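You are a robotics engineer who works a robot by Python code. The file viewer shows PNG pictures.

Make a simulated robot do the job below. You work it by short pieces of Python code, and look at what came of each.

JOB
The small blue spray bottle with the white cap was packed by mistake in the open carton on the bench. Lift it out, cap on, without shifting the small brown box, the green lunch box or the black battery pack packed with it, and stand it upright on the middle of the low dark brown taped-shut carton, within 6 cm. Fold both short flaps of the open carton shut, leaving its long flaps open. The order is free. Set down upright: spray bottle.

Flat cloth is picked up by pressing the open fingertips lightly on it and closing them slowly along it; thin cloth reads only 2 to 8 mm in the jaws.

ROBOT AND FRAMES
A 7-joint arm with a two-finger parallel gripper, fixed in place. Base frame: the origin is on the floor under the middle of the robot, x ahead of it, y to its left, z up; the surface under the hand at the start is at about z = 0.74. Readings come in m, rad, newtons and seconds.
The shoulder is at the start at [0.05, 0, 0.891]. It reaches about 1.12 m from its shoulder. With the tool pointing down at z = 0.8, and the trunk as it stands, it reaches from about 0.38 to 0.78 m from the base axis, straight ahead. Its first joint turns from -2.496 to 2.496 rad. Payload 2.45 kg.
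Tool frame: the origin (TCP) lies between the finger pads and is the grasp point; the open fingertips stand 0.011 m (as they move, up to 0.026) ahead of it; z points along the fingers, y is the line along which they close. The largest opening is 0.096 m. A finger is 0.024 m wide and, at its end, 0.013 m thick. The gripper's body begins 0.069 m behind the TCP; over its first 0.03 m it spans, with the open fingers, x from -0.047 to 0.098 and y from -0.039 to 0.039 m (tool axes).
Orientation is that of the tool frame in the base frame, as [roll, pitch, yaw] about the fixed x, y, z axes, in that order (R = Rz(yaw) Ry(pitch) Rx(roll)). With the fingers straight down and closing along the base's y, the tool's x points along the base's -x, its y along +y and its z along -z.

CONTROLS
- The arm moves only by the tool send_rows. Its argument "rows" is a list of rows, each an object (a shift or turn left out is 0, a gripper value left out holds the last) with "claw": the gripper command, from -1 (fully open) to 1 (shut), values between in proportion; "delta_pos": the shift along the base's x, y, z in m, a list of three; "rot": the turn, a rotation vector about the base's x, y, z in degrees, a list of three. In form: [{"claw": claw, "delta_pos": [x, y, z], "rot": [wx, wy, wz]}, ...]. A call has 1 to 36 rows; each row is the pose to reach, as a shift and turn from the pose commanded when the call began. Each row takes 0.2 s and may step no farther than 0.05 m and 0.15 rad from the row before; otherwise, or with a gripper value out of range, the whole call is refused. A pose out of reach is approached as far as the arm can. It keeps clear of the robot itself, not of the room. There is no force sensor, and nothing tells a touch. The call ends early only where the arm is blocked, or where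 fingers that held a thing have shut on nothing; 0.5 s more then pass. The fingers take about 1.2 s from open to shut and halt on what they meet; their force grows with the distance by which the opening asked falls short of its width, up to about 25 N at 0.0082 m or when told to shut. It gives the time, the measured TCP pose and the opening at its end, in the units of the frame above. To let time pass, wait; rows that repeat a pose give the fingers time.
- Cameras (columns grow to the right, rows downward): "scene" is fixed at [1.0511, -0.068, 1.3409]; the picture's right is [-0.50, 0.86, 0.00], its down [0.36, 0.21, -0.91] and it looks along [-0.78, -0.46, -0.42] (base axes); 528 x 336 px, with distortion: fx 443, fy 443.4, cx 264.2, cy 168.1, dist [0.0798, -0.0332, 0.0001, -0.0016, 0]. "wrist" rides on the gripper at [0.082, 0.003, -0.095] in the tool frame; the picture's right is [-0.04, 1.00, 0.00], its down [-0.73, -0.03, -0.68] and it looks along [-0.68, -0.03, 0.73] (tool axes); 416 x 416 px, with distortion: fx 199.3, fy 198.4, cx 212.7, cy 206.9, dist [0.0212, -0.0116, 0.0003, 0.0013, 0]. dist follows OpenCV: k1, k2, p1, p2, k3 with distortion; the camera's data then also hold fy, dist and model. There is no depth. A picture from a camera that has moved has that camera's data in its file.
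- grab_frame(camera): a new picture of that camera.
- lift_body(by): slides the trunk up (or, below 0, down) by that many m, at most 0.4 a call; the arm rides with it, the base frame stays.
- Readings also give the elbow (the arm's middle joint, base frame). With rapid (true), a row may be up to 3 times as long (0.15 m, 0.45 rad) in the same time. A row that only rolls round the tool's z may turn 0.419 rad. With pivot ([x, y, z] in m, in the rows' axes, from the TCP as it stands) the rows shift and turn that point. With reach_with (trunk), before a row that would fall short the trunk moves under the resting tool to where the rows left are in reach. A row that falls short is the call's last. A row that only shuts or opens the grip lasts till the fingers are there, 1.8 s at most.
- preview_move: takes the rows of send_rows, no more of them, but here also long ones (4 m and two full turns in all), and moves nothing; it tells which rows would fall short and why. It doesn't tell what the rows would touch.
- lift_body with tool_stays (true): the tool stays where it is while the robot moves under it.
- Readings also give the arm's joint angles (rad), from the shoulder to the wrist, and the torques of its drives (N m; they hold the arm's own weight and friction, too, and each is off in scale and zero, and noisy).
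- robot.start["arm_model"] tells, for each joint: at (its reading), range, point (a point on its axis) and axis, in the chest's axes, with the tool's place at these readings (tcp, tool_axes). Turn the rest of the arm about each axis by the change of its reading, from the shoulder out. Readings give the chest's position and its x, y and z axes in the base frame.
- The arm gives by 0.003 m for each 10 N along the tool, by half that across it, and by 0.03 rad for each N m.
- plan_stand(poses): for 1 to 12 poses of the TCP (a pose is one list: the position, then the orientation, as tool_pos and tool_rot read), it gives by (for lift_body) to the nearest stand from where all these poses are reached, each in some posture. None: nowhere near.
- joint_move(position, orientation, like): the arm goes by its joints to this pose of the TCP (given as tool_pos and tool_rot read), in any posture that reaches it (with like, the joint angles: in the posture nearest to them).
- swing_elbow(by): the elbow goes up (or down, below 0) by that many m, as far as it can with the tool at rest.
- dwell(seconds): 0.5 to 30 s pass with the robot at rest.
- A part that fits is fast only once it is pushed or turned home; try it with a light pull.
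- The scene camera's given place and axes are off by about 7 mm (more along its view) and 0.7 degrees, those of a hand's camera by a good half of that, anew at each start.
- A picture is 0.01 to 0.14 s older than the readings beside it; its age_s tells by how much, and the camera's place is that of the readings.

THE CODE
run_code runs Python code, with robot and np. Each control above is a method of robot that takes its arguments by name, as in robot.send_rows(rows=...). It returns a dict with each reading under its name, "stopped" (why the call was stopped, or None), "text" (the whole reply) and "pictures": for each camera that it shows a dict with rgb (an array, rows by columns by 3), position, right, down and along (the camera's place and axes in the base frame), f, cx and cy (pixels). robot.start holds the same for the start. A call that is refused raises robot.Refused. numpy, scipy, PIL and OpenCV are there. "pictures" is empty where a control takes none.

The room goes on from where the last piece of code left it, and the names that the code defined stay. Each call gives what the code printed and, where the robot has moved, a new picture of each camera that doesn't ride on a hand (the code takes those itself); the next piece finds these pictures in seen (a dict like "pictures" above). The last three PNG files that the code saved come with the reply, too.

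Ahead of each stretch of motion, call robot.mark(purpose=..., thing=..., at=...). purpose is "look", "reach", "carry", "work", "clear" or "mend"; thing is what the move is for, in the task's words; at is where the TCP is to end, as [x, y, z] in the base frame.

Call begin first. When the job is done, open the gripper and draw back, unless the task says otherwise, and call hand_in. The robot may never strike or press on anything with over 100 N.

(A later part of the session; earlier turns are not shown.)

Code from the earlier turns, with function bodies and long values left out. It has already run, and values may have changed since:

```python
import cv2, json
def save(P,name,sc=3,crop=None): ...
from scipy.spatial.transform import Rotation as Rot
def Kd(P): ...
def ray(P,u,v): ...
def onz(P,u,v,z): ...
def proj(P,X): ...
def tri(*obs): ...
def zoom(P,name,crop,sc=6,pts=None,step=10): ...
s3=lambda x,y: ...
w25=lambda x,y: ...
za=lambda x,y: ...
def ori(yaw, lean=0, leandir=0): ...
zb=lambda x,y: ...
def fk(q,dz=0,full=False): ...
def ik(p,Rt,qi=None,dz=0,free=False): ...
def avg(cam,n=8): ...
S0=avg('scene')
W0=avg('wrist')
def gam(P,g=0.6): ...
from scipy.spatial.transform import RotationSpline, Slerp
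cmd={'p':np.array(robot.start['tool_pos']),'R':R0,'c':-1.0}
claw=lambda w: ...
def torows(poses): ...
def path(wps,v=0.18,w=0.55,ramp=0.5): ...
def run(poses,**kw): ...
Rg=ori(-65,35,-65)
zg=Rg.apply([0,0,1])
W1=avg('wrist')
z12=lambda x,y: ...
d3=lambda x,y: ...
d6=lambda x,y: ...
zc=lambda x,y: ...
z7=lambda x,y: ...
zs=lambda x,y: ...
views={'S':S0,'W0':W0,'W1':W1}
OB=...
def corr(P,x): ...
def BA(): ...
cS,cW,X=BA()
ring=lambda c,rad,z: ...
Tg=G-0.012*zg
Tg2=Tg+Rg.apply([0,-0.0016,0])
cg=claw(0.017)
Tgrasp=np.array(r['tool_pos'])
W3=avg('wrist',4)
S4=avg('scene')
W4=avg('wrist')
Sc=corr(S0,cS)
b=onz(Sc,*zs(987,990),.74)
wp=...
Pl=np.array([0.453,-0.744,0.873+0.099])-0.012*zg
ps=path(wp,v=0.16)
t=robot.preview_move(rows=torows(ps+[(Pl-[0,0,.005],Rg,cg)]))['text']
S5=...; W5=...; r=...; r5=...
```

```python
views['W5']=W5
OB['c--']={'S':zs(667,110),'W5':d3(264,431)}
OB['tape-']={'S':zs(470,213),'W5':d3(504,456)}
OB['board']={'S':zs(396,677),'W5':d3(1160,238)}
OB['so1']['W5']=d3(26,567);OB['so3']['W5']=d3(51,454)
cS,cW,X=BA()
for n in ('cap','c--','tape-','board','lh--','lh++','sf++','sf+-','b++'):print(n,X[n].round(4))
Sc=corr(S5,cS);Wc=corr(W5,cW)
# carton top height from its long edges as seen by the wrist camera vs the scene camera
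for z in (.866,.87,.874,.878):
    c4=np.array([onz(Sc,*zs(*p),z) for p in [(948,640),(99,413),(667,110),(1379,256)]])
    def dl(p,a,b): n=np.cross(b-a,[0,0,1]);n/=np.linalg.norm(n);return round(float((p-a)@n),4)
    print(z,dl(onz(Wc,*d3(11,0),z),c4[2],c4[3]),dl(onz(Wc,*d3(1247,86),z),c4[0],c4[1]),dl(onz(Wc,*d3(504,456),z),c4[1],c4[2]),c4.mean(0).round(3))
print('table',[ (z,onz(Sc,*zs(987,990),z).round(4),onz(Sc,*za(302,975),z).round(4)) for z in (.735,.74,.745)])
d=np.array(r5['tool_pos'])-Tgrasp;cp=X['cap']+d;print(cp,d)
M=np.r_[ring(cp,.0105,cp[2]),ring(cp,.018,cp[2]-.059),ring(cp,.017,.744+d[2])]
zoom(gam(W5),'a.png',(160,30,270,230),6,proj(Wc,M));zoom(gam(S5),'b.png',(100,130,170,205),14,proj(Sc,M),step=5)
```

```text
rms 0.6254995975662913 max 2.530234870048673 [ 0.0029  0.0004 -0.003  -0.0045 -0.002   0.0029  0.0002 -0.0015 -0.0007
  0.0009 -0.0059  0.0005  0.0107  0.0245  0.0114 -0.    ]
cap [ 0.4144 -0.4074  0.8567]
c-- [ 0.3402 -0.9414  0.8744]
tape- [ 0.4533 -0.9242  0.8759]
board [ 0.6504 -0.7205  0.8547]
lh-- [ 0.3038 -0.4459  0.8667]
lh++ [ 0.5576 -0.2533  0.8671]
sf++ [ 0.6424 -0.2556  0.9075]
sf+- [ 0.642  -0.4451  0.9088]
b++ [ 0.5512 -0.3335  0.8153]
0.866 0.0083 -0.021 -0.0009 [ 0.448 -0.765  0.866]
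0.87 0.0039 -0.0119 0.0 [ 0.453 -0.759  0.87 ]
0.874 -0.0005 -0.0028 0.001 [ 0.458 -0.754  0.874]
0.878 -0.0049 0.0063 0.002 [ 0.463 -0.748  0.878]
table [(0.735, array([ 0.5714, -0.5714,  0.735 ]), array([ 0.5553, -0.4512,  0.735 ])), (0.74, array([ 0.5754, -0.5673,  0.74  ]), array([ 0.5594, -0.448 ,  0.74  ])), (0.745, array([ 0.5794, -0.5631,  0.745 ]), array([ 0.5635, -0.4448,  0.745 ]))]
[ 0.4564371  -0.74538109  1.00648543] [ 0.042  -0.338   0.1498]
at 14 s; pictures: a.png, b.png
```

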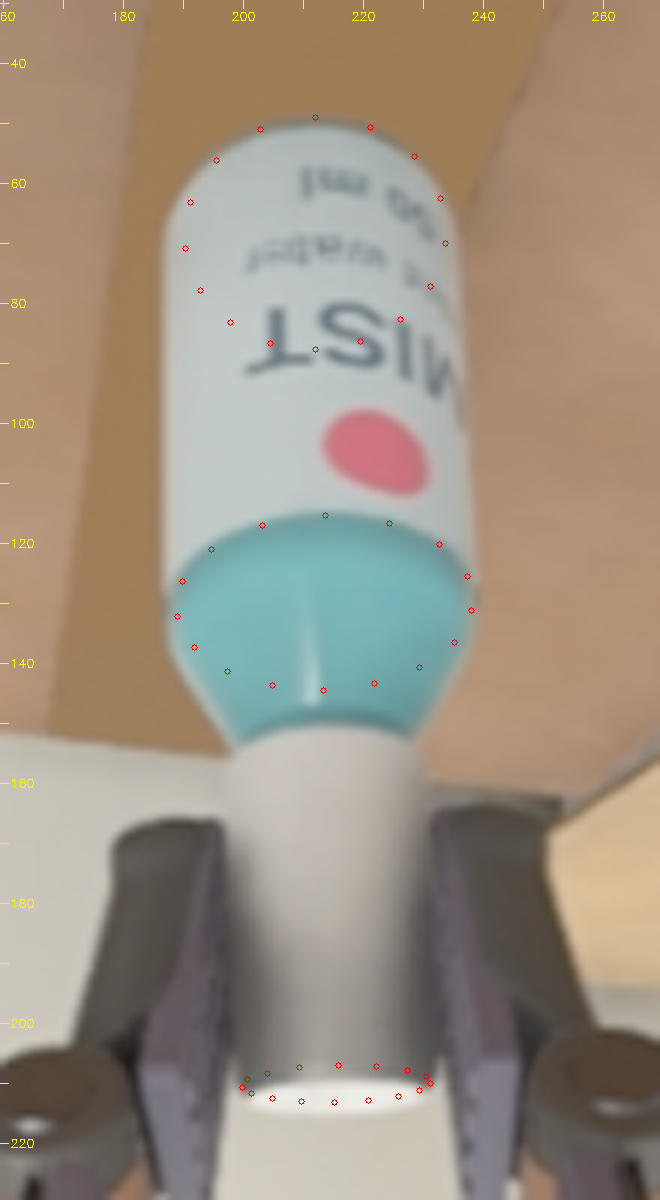

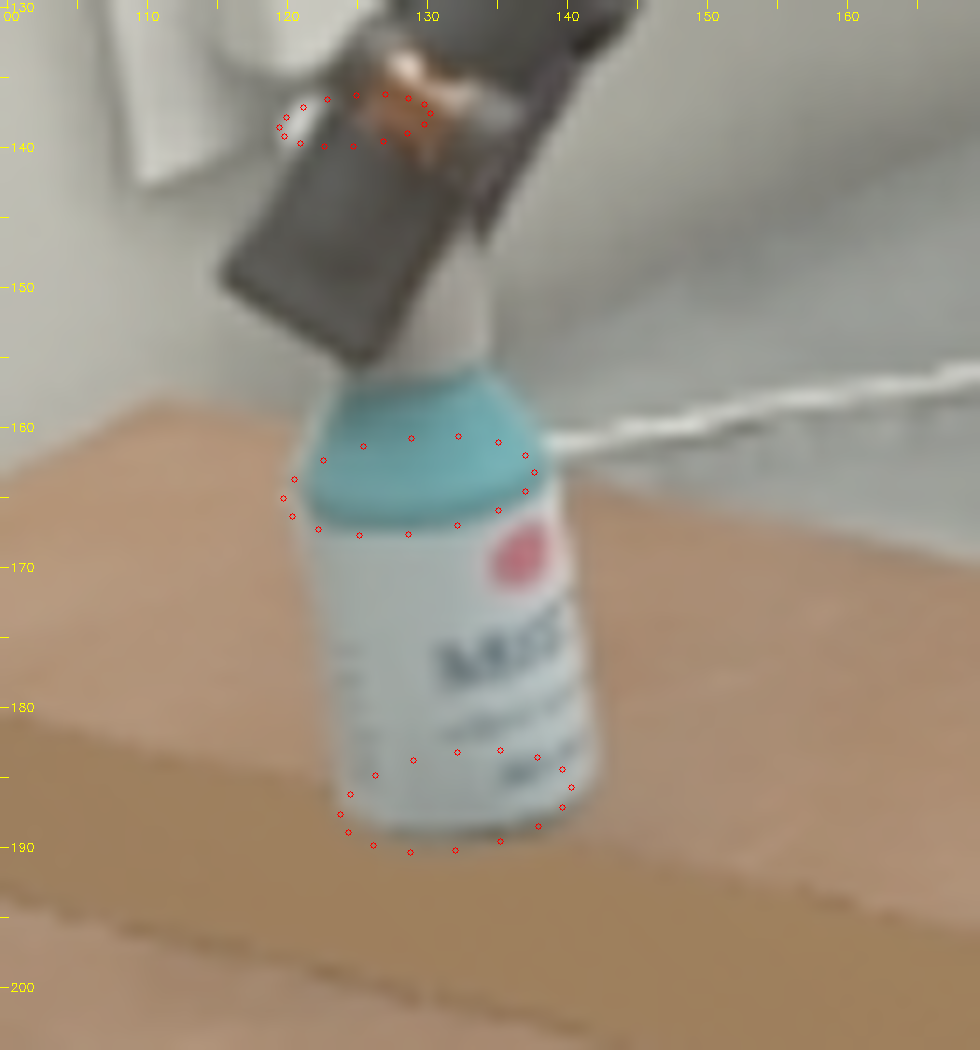

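```python
Pd=np.r_[cmd['p'][:2],0.9812]
r=run(path([(Pd,Rg,cg)],v=0.03));r6=r
S6=avg('scene');W6=avg('wrist')
Sc=corr(S6,cS);Wc=corr(W6,cW)
d=np.array(r6['tool_pos'])-Tgrasp;cp=X['cap']+d+[-0.0015,0.002,0]
M=ring(cp,.018,.8748)
save(np.hstack([gam(W5)['rgb'][20:240,150:280],gam(W6)['rgb'][20:240,150:280]]),'w.png',5);zoom(gam(S6),'b.png',(100,135,170,210),14,proj(Sc,M),step=5)
def shift(A,B,box):
    a,b=[cv2.cvtColor(P['rgb'][box[1]:box[3],box[0]:box[2]],cv2.COLOR_RGB2GRAY).astype(np.float32) for P in (A,B)]
    return cv2.findTransformECC(a,b,np.eye(2,3,dtype=np.float32),cv2.MOTION_TRANSLATION)[1][:,2]
print(shift(W3,W5,(195,55,232,120)),shift(W5,W6,(195,55,232,120)))
```

```text
t: 15.8
tool_pos: [0.4497, -0.7398, 0.9833]
tool_rot: [-3.141, 0.616, 2.007]
grip_width: 0.0245
joint angles: [1.054, 0.375, 0.003, 0.117, -0.058, 0.311, 0.094]
joint torques: [-1.1, -9.87, -0.73, -4.02, -0.13, 3.61, 0.05]
elbow: [0.2799, -0.4086, 1.2253]
joints allow a turn about the tool's z of: [3.142, -3.142]
trunk travel left (down, up): [-0.551, 0.089]
chest position: [-0.0001, -0.0006, 0.9764]
chest axes: [[1.0, 0.0, 0.0001], [0.0, 1.0, 0.0], [-0.0001, 0.0, 1.0]]
err [-0.0004 -0.002   0.0021] [-0.28 -0.1  -0.03]
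[-0.8026263 -0.7790072] [0.07997387 0.14983201]
at 16 s; pictures: scene, w.png, b.png
```

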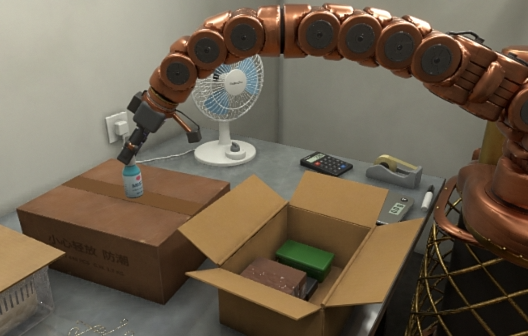

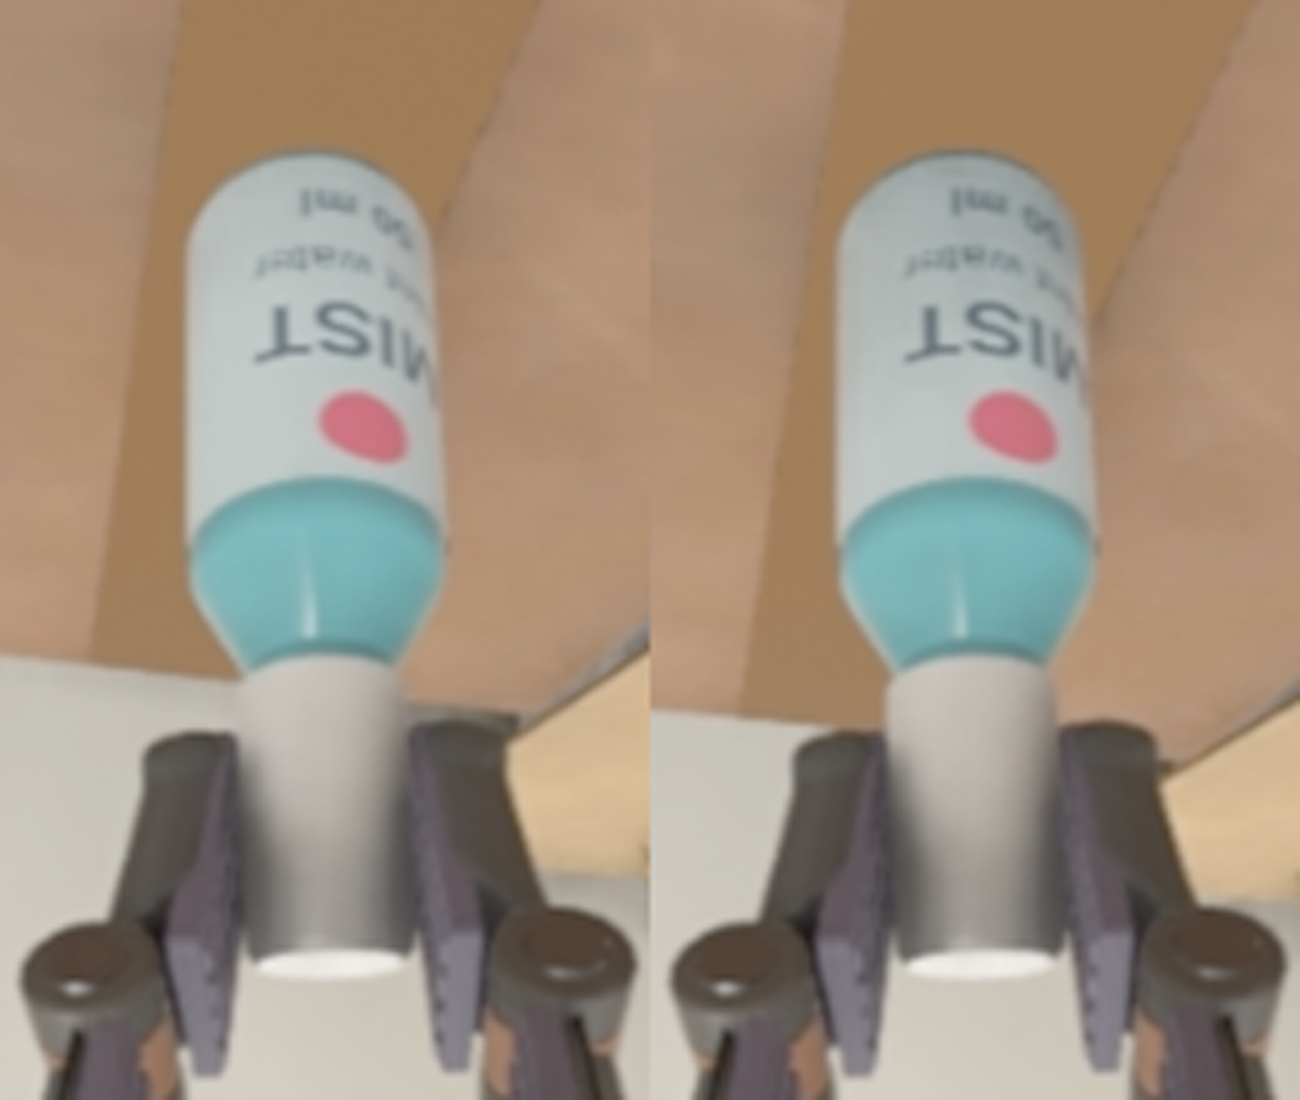

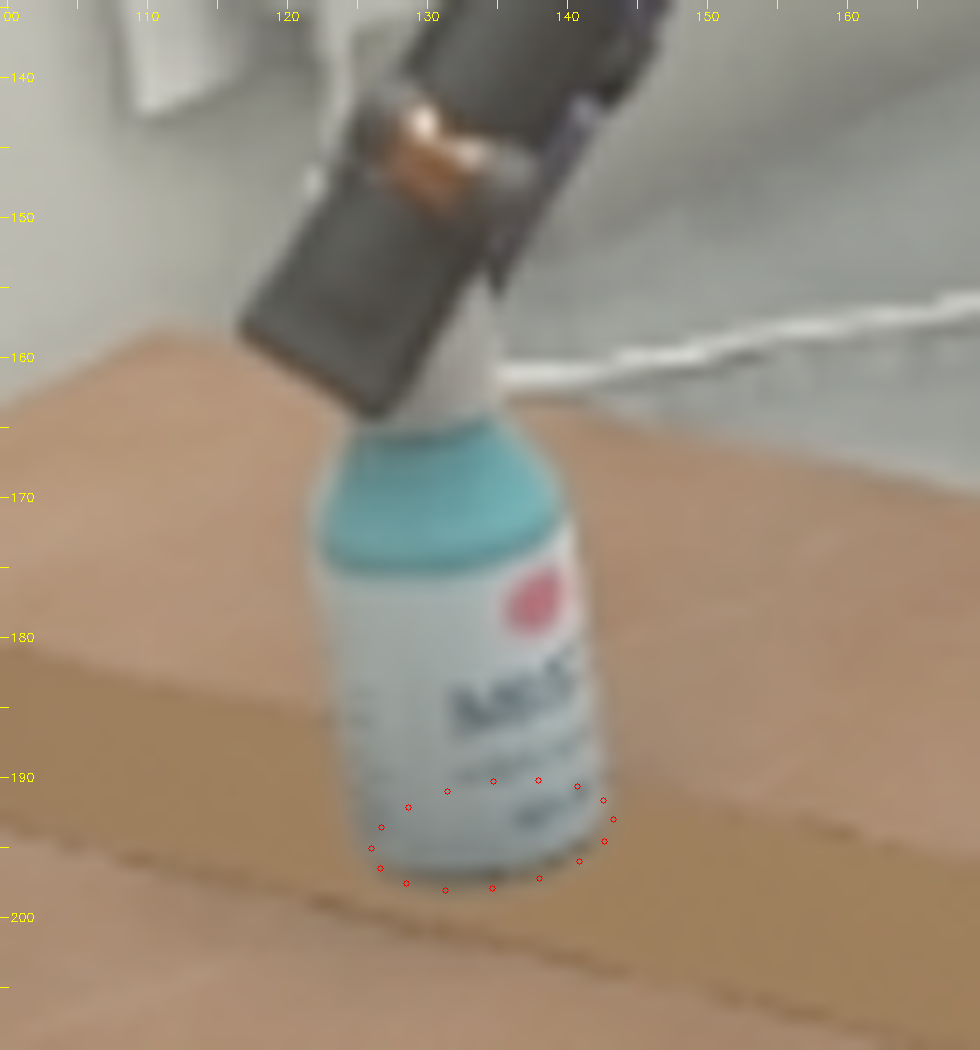

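```python
back=Pd-0.07*zg+[0,0,0.005]
robot.mark(purpose='clear',thing='small blue spray bottle',at=[float(v) for v in back])
ps=[(Pd+[0,0,dz],Rg,claw(w_)) for dz,w_ in ((0.001,0.024),(0.0015,0.032),(0.002,0.042),(0.002,0.052))]
sv=dict(cmd);cmd.update(p=ps[-1][0],c=ps[-1][2]);ps+=path([(back,Rg,claw(0.056))],v=0.10);cmd.update(sv)
r=run(ps)
S7=avg('scene');W7=avg('wrist')
save(S7,'s.png',3);save(gam(W7),'w.png',2)
Sc=corr(S7,cS)
for n,p,z in [('ftip--',(815,62),.908),('ftip-+',(1312,178),.908),('h--',(712,268),.863),('h-+',(1205,408),.863),('h+-',(297,648),.863),('h++',(905,886),.863)]:
    print(n,onz(Sc,*za(*p),z).round(4))
print(tri((Sc,*za(297,648)),(corr(W0,cW),*d6(241,765))),tri((Sc,*za(712,268)),(corr(W1,cW),*d3(224,414))))
```

```text
t: 19.0
tool_pos: [0.4337, -0.7014, 1.0434]
tool_rot: [-3.14, 0.61, 2.006]
grip_width: 0.0557
joint angles: [1.042, 0.309, 0.007, 0.171, -0.068, 0.309, 0.103]
joint torques: [-0.59, -18.64, -0.23, -5.66, -0.25, -1.13, 0.09]
elbow: [0.2622, -0.3699, 1.2865]
joints allow a turn about the tool's z of: [3.142, -3.142]
trunk travel left (down, up): [-0.551, 0.089]
chest position: [0.0, -0.0007, 0.9763]
chest axes: [[1.0, 0.0, 0.0], [0.0, 1.0, 0.0001], [0.0, -0.0001, 1.0]]
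err [ 0.0006 -0.     -0.0001] [ 0.01  0.09 -0.12]
ftip-- [ 0.2197 -0.4438  0.908 ]
ftip-+ [ 0.2186 -0.2552  0.908 ]
h-- [ 0.3078 -0.441   0.863 ]
h-+ [ 0.308  -0.2593  0.863 ]
h+- [ 0.559  -0.4437  0.863 ]
h++ [ 0.5595 -0.2553  0.863 ]
(array([ 0.5579, -0.4441,  0.8616]), [0.0006, 0.0006]) (array([ 0.3055, -0.4422,  0.862 ]), [0.0005, 0.0005])
at 19 s; pictures: scene, s.png, w.png
```

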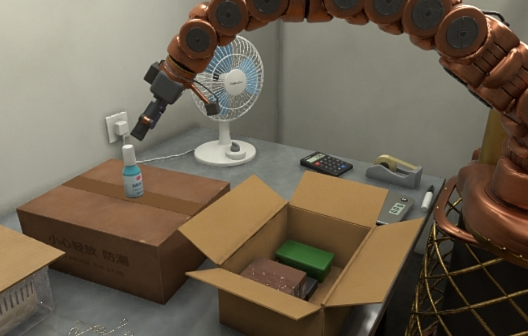

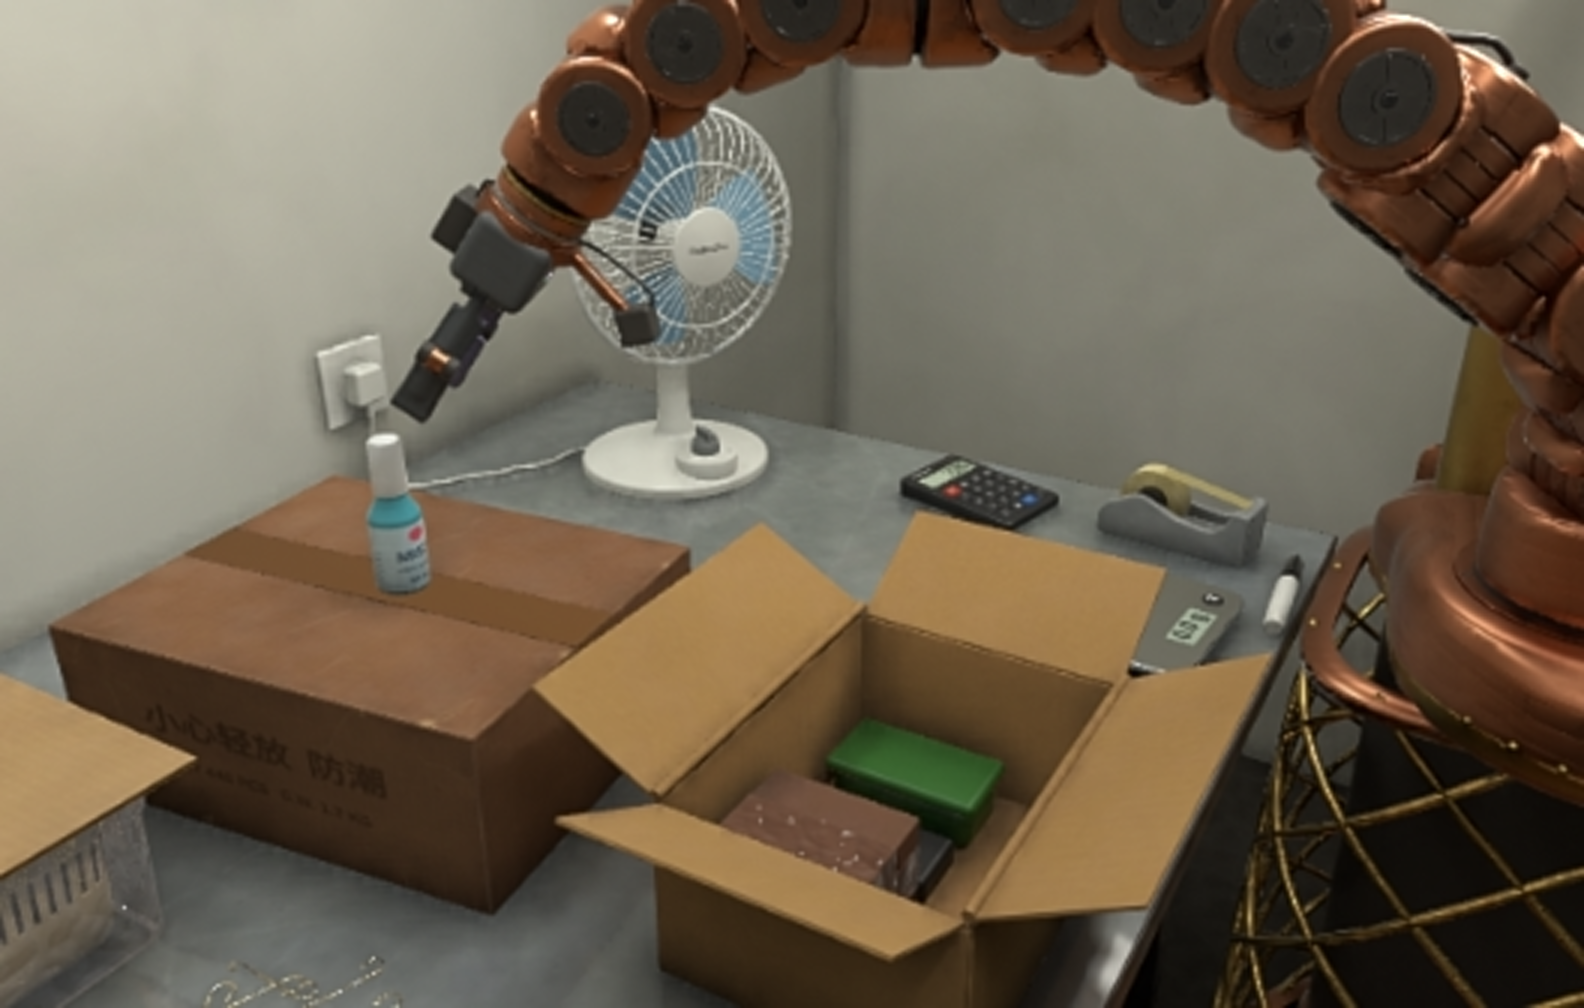

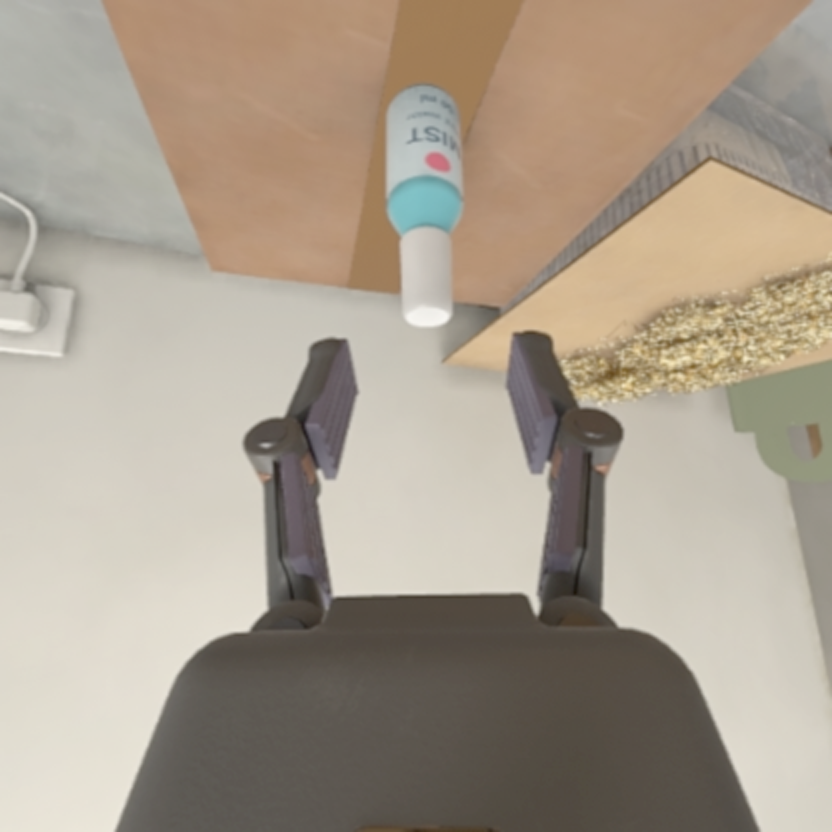

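```python
L=0.096;HZ=0.862
def flap_pose(side,th,lam,beta,y,HX=None):
    HX=HX or (0.557 if side>0 else 0.304)
    t_,l_,b_=np.radians([th,lam,beta]);e=np.array([np.cos(t_),np.sin(t_)]);n=np.array([np.sin(t_),-np.cos(t_)])
    a=np.array([np.sin(l_),np.cos(l_)]);m=np.array([-np.cos(l_),np.sin(l_)]);h=0.0135;rc=0.006
    t=0.0245*np.cos(b_)+0.012*np.sin(b_);ov=0.017
    if th<90-lam: c=L*e+0.002*n-rc*m-ov*a
    else: c=(L-ov-rc*np.radians(th-90+lam))*e+(rc+0.002)*n
    T=c+(t-rc)*a-(h-rc)*m
    R=Rot.from_euler('y',side*lam,degrees=True)*ori(-90,beta,-90)
    return np.array([HX+side*T[0],y,HZ+T[1]]),R,1.0
def sweep(side,lam0,lam1,b0,b1,y,th0=19,th1=181,n=24,**k):
    out=[]
    for i in range(n+1):
        u=i/n;a=0.12;s=(u*u/(2*a) if u<a else (1-a-(1-u)**2/(2*a) if u>1-a else u-a/2))/(1-a)
        th=th0+(th1-th0)*s;f=np.clip((th-70)/(175-70),0,1);f=f*f*(3-2*f)
        out.append(flap_pose(side,th,lam0+(lam1-lam0)*f,b0+(b1-b0)*f,y,**k))
    return out
for lam0,b0,y in [(16,30,-.335),(20,30,-.335),(20,35,-.335),(22,35,-.32),(25,40,-.32),(25,40,-.335)]:
    F=sweep(1,lam0,5,b0,20,y)
    print(lam0,b0,y,F[0][0].round(3),F[0][1].apply([0,0,1]).round(2),robot.preview_move(rows=torows([(F[0][0]+[-.01,-0.03,.07],F[0][1],1)]+F))['text'][:300])
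```

```text
16 30 -0.335 [ 0.663 -0.335  0.892] [-0.24 -0.5  -0.83] every row is in reach
20 30 -0.335 [ 0.663 -0.335  0.891] [-0.3  -0.5  -0.81] every row is in reach
20 35 -0.335 [ 0.662 -0.335  0.89 ] [-0.28 -0.57 -0.77] every row is in reach
22 35 -0.32 [ 0.662 -0.32   0.89 ] [-0.31 -0.57 -0.76] every row is in reach
25 40 -0.32 [ 0.662 -0.32   0.889] [-0.32 -0.64 -0.69] every row is in reach
25 40 -0.335 [ 0.662 -0.335  0.889] [-0.32 -0.64 -0.69] every row is in reach
at 19 s; pictures: scene
```

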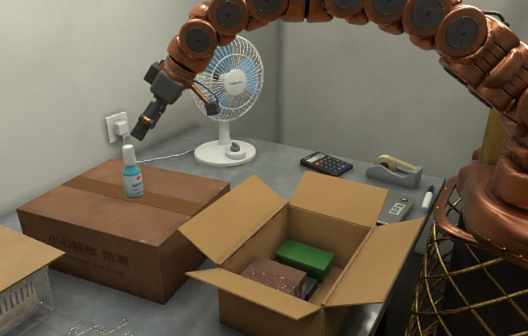

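```python
def box(x,y,z,n=5): return np.array(np.meshgrid(np.linspace(*x,n),np.linspace(*y,n),np.linspace(*z,2*n))).reshape(3,-1).T
def handpts(c):
    hw=0.024*(1-c)
    return np.r_[box((-.012,.012),(-hw-.013,hw+.013),(-.015,.025)),box((-.015,.015),(-hw-.018,hw+.018),(-.03,-.015)),box((-.012,.012),(-.035,.035),(-.069,-.045)),box((-.047,.03),(-.039,.039),(-.2,-.069)),box((.03,.1),(-.02,.02),(-.125,-.08))]
def flapdist(Xs,hinge,out,th,half):
    out=np.array(out,float);w=np.cross(out,[0,0,1]);e=out*np.cos(np.radians(th))+np.array([0,0,np.sin(np.radians(th))])
    D=Xs-hinge;a=np.clip(D@e,0,L);b=np.clip(D@w,-half,half);return np.linalg.norm(D-np.outer(a,e)-np.outer(b,w),axis=1).min()
def clear(ps,far=28.5,near=28.5):
    o=[];ps=[(cmd['p'],cmd['R'],cmd['c'])]+ps
    for A,B in zip(ps[:-1],ps[1:]):
      for f in (.25,.5,.75,1):
        p=A[0]*(1-f)+B[0]*f;R=Rot.from_rotvec(f*(B[1]*A[1].inv()).as_rotvec())*A[1]
        Xs=p+R.apply(handpts(A[2]))
        o.append([flapdist(Xs,[.557,-.35,HZ],[1,0,0],far,.095),flapdist(Xs,[.304,-.35,HZ],[-1,0,0],near,.095),flapdist(Xs,[.43,-.253,.867],[0,1,0],29,.127),flapdist(Xs,[.43,-.446,.867],[0,-1,0],29,.127),np.linalg.norm(Xs-[.455,-.745,.987],axis=1).min()-.013])
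    return dict(zip(['far','near','long+','long-','bottle'],np.min(o,0).round(3).tolist()))
F=sweep(1,22,5,32,20,-.335)
Ra=flap_pose(1,19,15,32,0)[1];Rm=Slerp([0,1],Rot.concatenate([Rg,Ra]))(0.55)
ps=path([(np.array([0.565,-0.52,1.02]),Rm,0.6),(np.array([0.667,-0.365,0.955]),Ra,1.0),F[0]+(0.10,)],v=0.2)
cl=clear(ps);t=robot.preview_move(rows=torows(ps+F[2::2]))['text'];print(len(ps),cl,t)
if t.startswith('every') and min(cl.values())>0.008:
    robot.mark(purpose='reach',thing='far short flap of the open carton',at=[float(v) for v in F[0][0]])
    r=run(ps)
    S8=avg('scene');W8=avg('wrist')
    save(S8,'s.png',3);save(gam(W8),'w.png',2.5)
    print(proj(corr(W8,cW),[[.642,-.256,.908],[.642,-.35,.908],[.642,-.444,.908]])*2.5)
```

```text
17 {'far': 0.005, 'near': 0.235, 'long+': 0.094, 'long-': 0.079, 'bottle': 0.037} every row is in reach
at 19 s; pictures: scene
```

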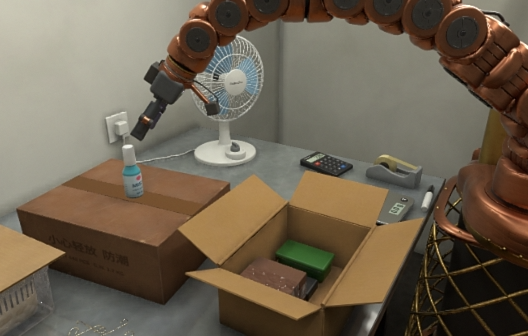

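```python
F=sweep(1,22,5,32,20,-.335,th0=17)
for i,dx in enumerate((0.003,0.003,0.002,0.0005)): F[i]=(F[i][0]+[dx,0,0],)+F[i][1:]
ps=path([(np.array([0.57,-0.52,1.02]),Rm,0.6),(np.array([0.677,-0.36,0.95]),Ra,1.0),F[0]+(0.10,)],v=0.2)
cl=clear(ps);t=robot.preview_move(rows=torows(ps+F[2::2]))['text'];print(len(ps),cl,t)
if t.startswith('every') and min(cl.values())>=0.007:
    robot.mark(purpose='reach',thing='far short flap of the open carton',at=[float(v) for v in F[0][0]])
    r=run(ps)
    S8=avg('scene');W8=avg('wrist')
    save(S8,'s.png',3);save(gam(W8),'w.png',2.5)
    print(proj(corr(W8,cW),[[.642,-.256,.908],[.642,-.35,.908],[.642,-.444,.908]])*2.5)
```

```text
17 {'far': 0.013, 'near': 0.236, 'long+': 0.098, 'long-': 0.08, 'bottle': 0.037} every row is in reach
t: 22.9
tool_pos: [0.6671, -0.3356, 0.8866]
tool_rot: [-2.699, 0.517, 1.795]
grip_width: 0.0
joint angles: [0.407, 0.468, -0.12, 0.037, -0.595, 0.604, 1.21]
joint torques: [-0.19, -19.61, 0.88, -4.3, -1.52, 0.16, 0.03]
elbow: [0.535, -0.1256, 1.1359]
joints allow a turn about the tool's z of: [2.094, -4.189]
trunk travel left (down, up): [-0.551, 0.089]
chest position: [0.0, -0.0006, 0.9762]
chest axes: [[1.0, 0.0002, 0.0], [-0.0002, 1.0, 0.0], [0.0, 0.0, 1.0]]
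err [ 0.0006 -0.0006 -0.0003] [-0.17 -0.14 -0.27]
[[145.51249418 383.76515514]
 [416.09654917 560.63195371]
 [471.08570465 596.6842986 ]]
at 23 s; pictures: scene, s.png, w.png
```

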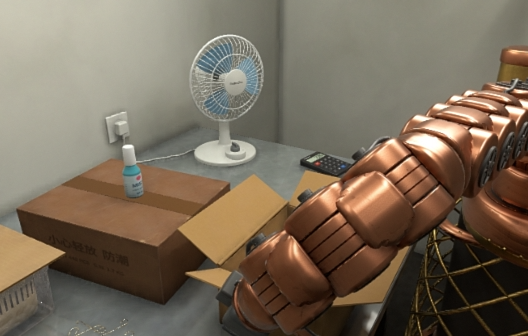

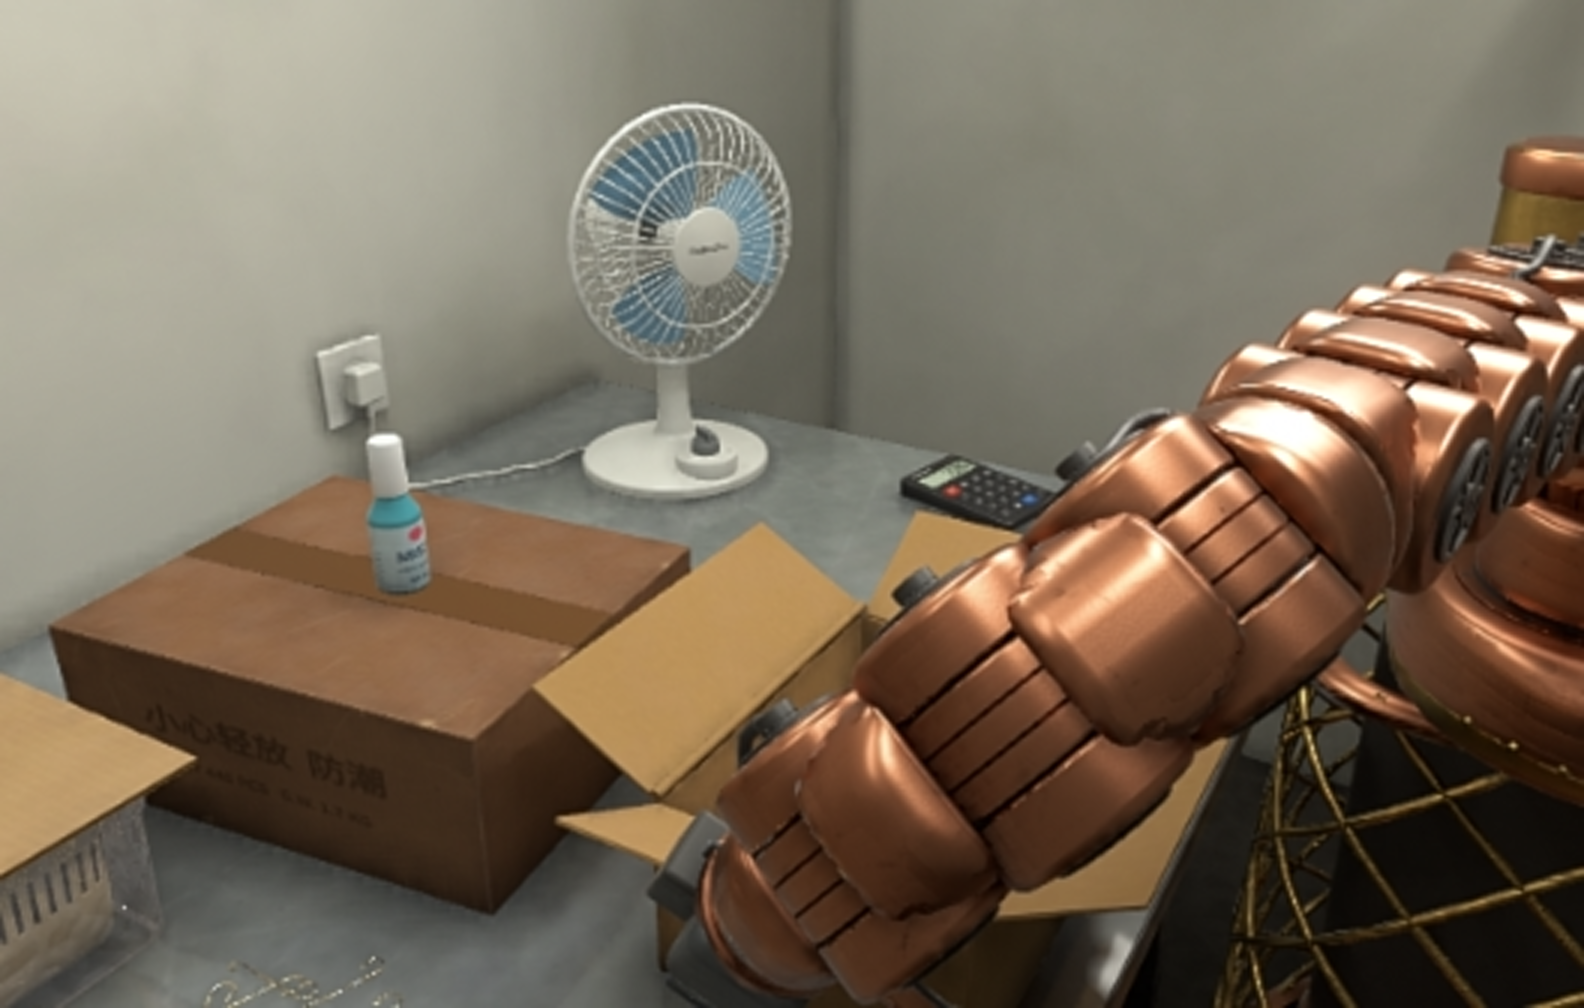

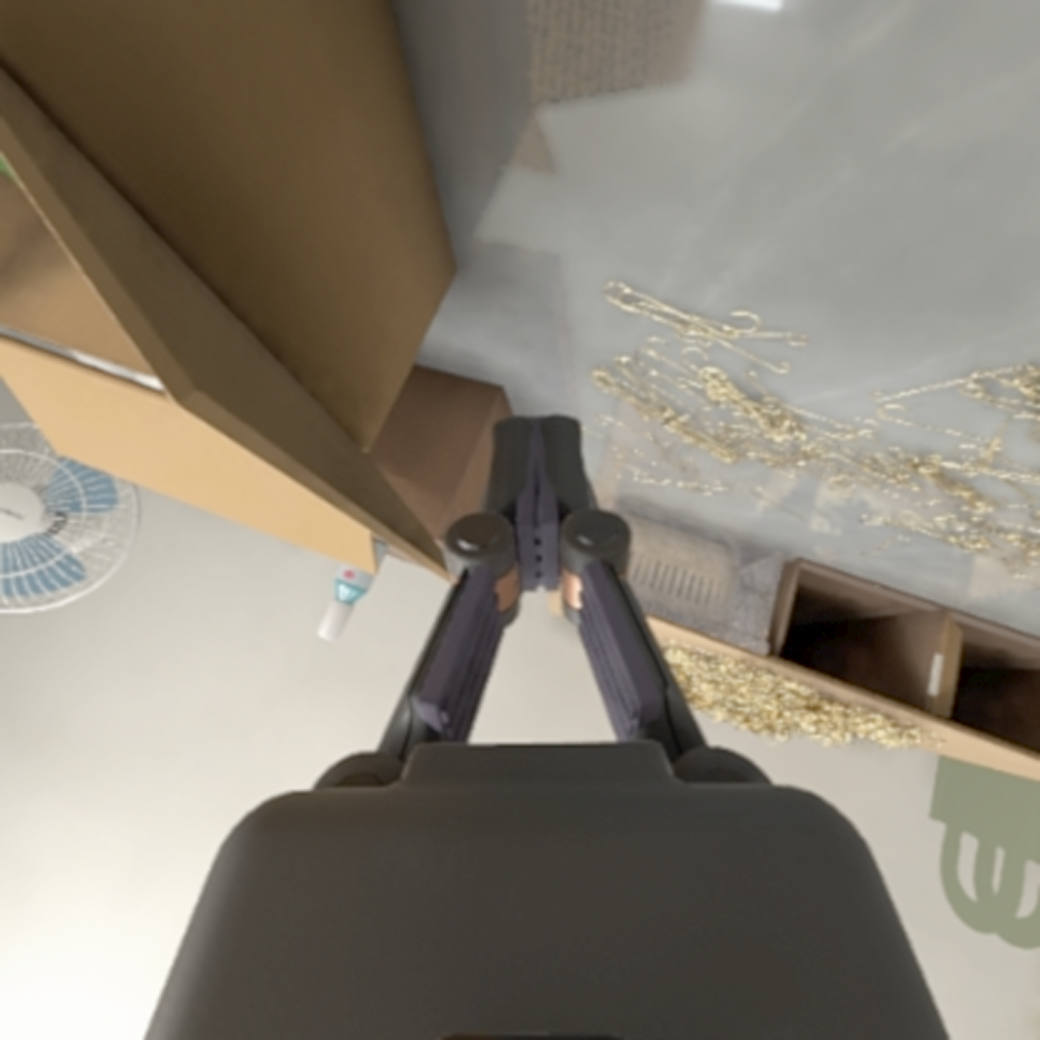

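```python
F1=sweep(1,22,5,32,20,-.335,th0=17,th1=70,n=10,HX=0.558)
for i,dx in enumerate((0.002,0.002,0.001)): F1[i]=(F1[i][0]+[dx,0,0],)+F1[i][1:]
robot.mark(purpose='work',thing='far short flap of the open carton',at=[float(v) for v in F[-1][0]])
r=run(F1[1:])
S9=avg('scene');W9=avg('wrist')
def flapmodel(side,th,HX=None,hz=HZ):
    HX=HX or (0.557 if side>0 else 0.304);e=np.array([side*np.cos(np.radians(th)),0,np.sin(np.radians(th))])
    return np.array([np.array([HX,y,hz])+e*l for y in (-.256,-.444) for l in np.linspace(0,L,7)])
def vis(P,M):
    M=M[(M-P['position'])@P['along']>0.5*np.linalg.norm(M-P['position'],axis=1)];return proj(P,M)
zoom(gam(S9),'s.png',(150,140,440,336),5,vis(corr(S9,cS),flapmodel(1,70)));zoom(gam(W9),'w.png',(0,0,416,330),3,vis(corr(W9,cW),flapmodel(1,70)))
```

```text
t: 25.2
tool_pos: [0.6072, -0.3361, 0.9494]
tool_rot: [-2.701, 0.517, 1.795]
grip_width: 0.0
joint angles: [0.401, 0.351, -0.103, 0.173, -0.529, 0.538, 1.269]
joint torques: [-0.11, -18.04, 1.06, -3.65, -1.5, 0.23, 0.01]
elbow: [0.4894, -0.1198, 1.2313]
joints allow a turn about the tool's z of: [1.745, -4.189]
trunk travel left (down, up): [-0.551, 0.089]
chest position: [0.0001, -0.0006, 0.9762]
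chest axes: [[1.0, 0.0, -0.0001], [0.0, 1.0, 0.0], [0.0001, 0.0, 1.0]]
err [-0.0001 -0.0011 -0.0007] [-0.14 -0.24 -0.22]
at 25 s; pictures: scene, s.png, w.png
```

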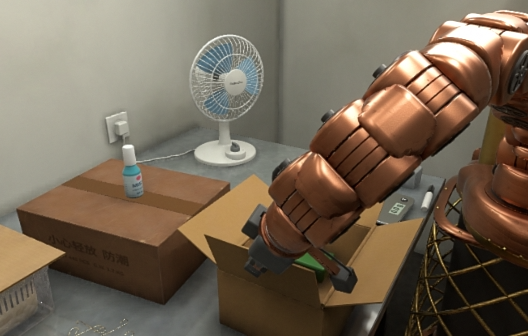

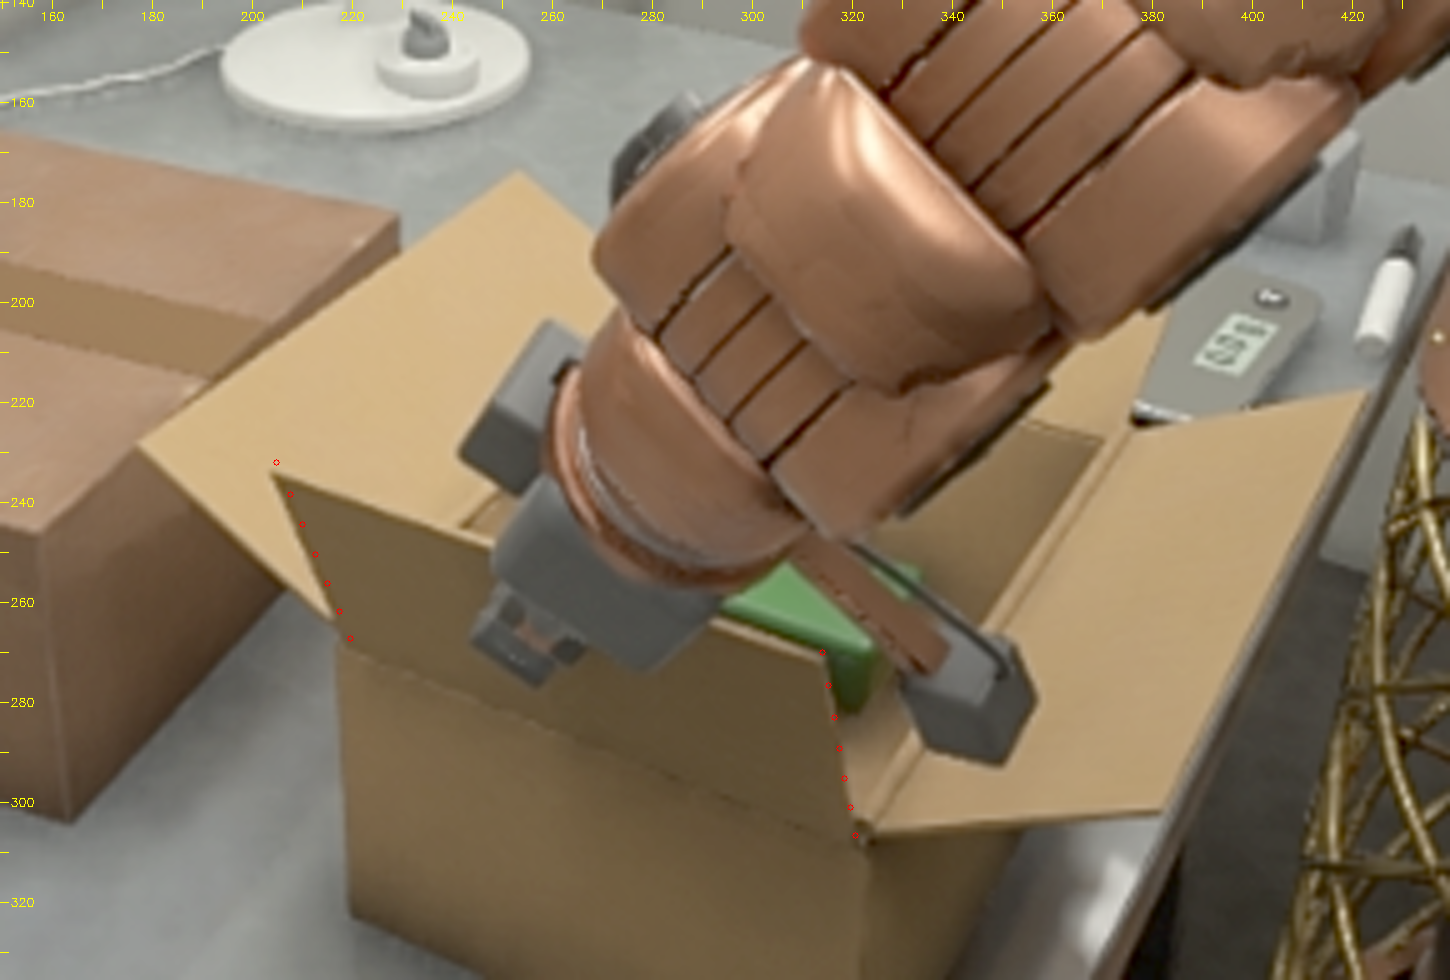

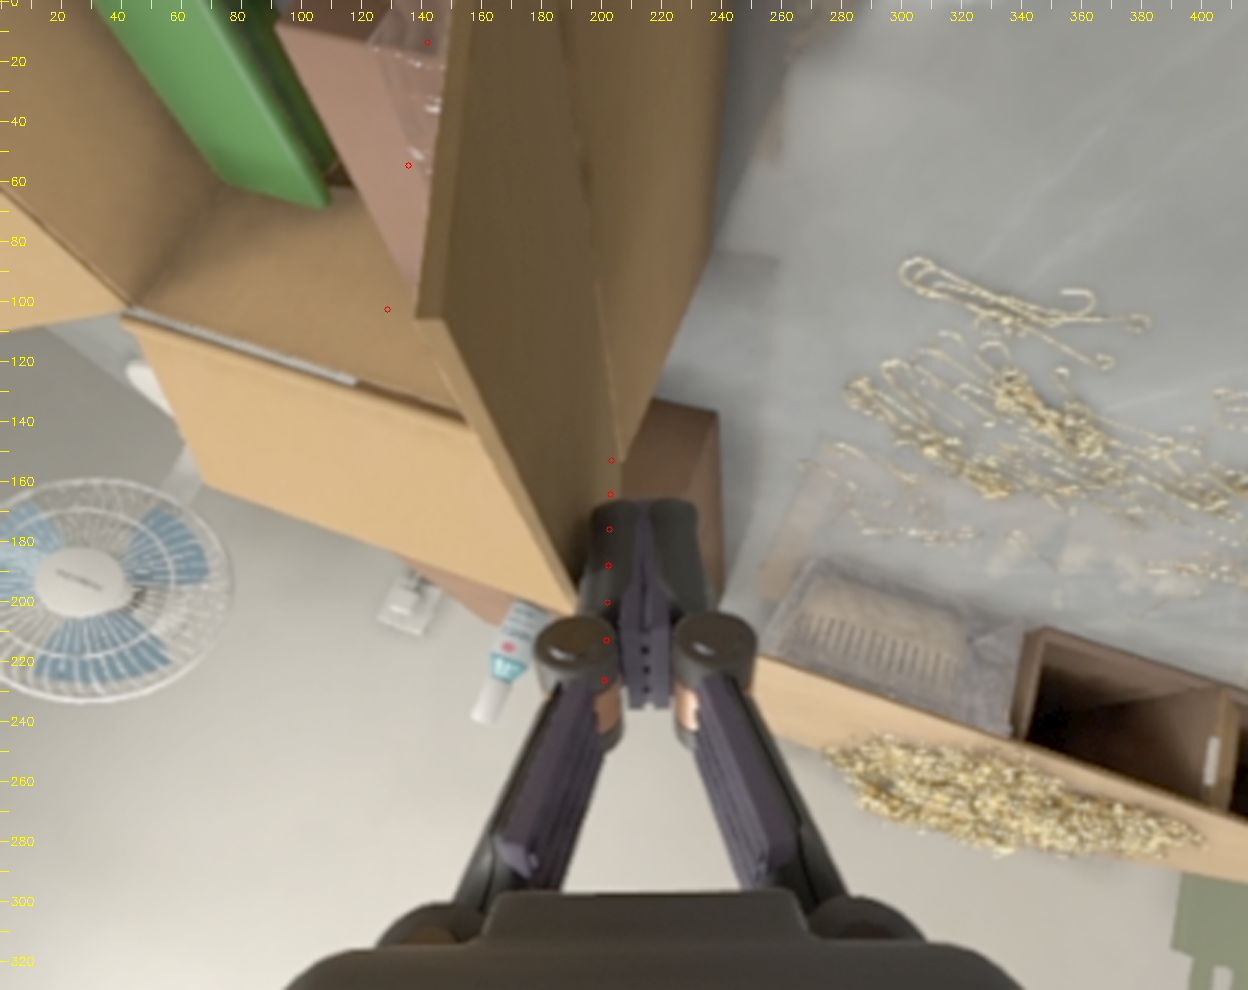

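```python
F2=sweep(1,22,5,32,20,-.335,th0=70,th1=183,n=16,HX=0.558)
print(clear(F2[1:]))
r=run(F2[1:])
S10=avg('scene');W10=avg('wrist')
zoom(gam(S10),'s.png',(150,140,440,336),5,vis(corr(S10,cS),flapmodel(1,180)));zoom(gam(W10),'w.png',(0,0,416,330),3,vis(corr(W10,cW),flapmodel(1,180)))
```

```text
{'far': 0.026, 'near': 0.176, 'long+': 0.032, 'long-': 0.091, 'bottle': 0.377}
t: 28.6
tool_pos: [0.4991, -0.3358, 0.8907]
tool_rot: [-3.046, 0.35, 1.604]
grip_width: 0.0
joint angles: [0.475, 0.222, -0.01, 0.403, -0.459, 0.281, 1.398]
joint torques: [-0.63, -1.51, 1.57, 5.0, 0.11, -1.84, 0.04]
elbow: [0.3792, -0.1641, 1.2923]
joints allow a turn about the tool's z of: [1.92, -4.538]
trunk travel left (down, up): [-0.551, 0.089]
chest position: [-0.0003, -0.0004, 0.9764]
chest axes: [[1.0, -0.0001, 0.0004], [0.0001, 1.0, -0.0002], [-0.0004, 0.0002, 1.0]]
err [ 0.0008 -0.0008  0.0039] [-0.14  0.14  0.03]
at 29 s; pictures: scene, s.png, w.png
```

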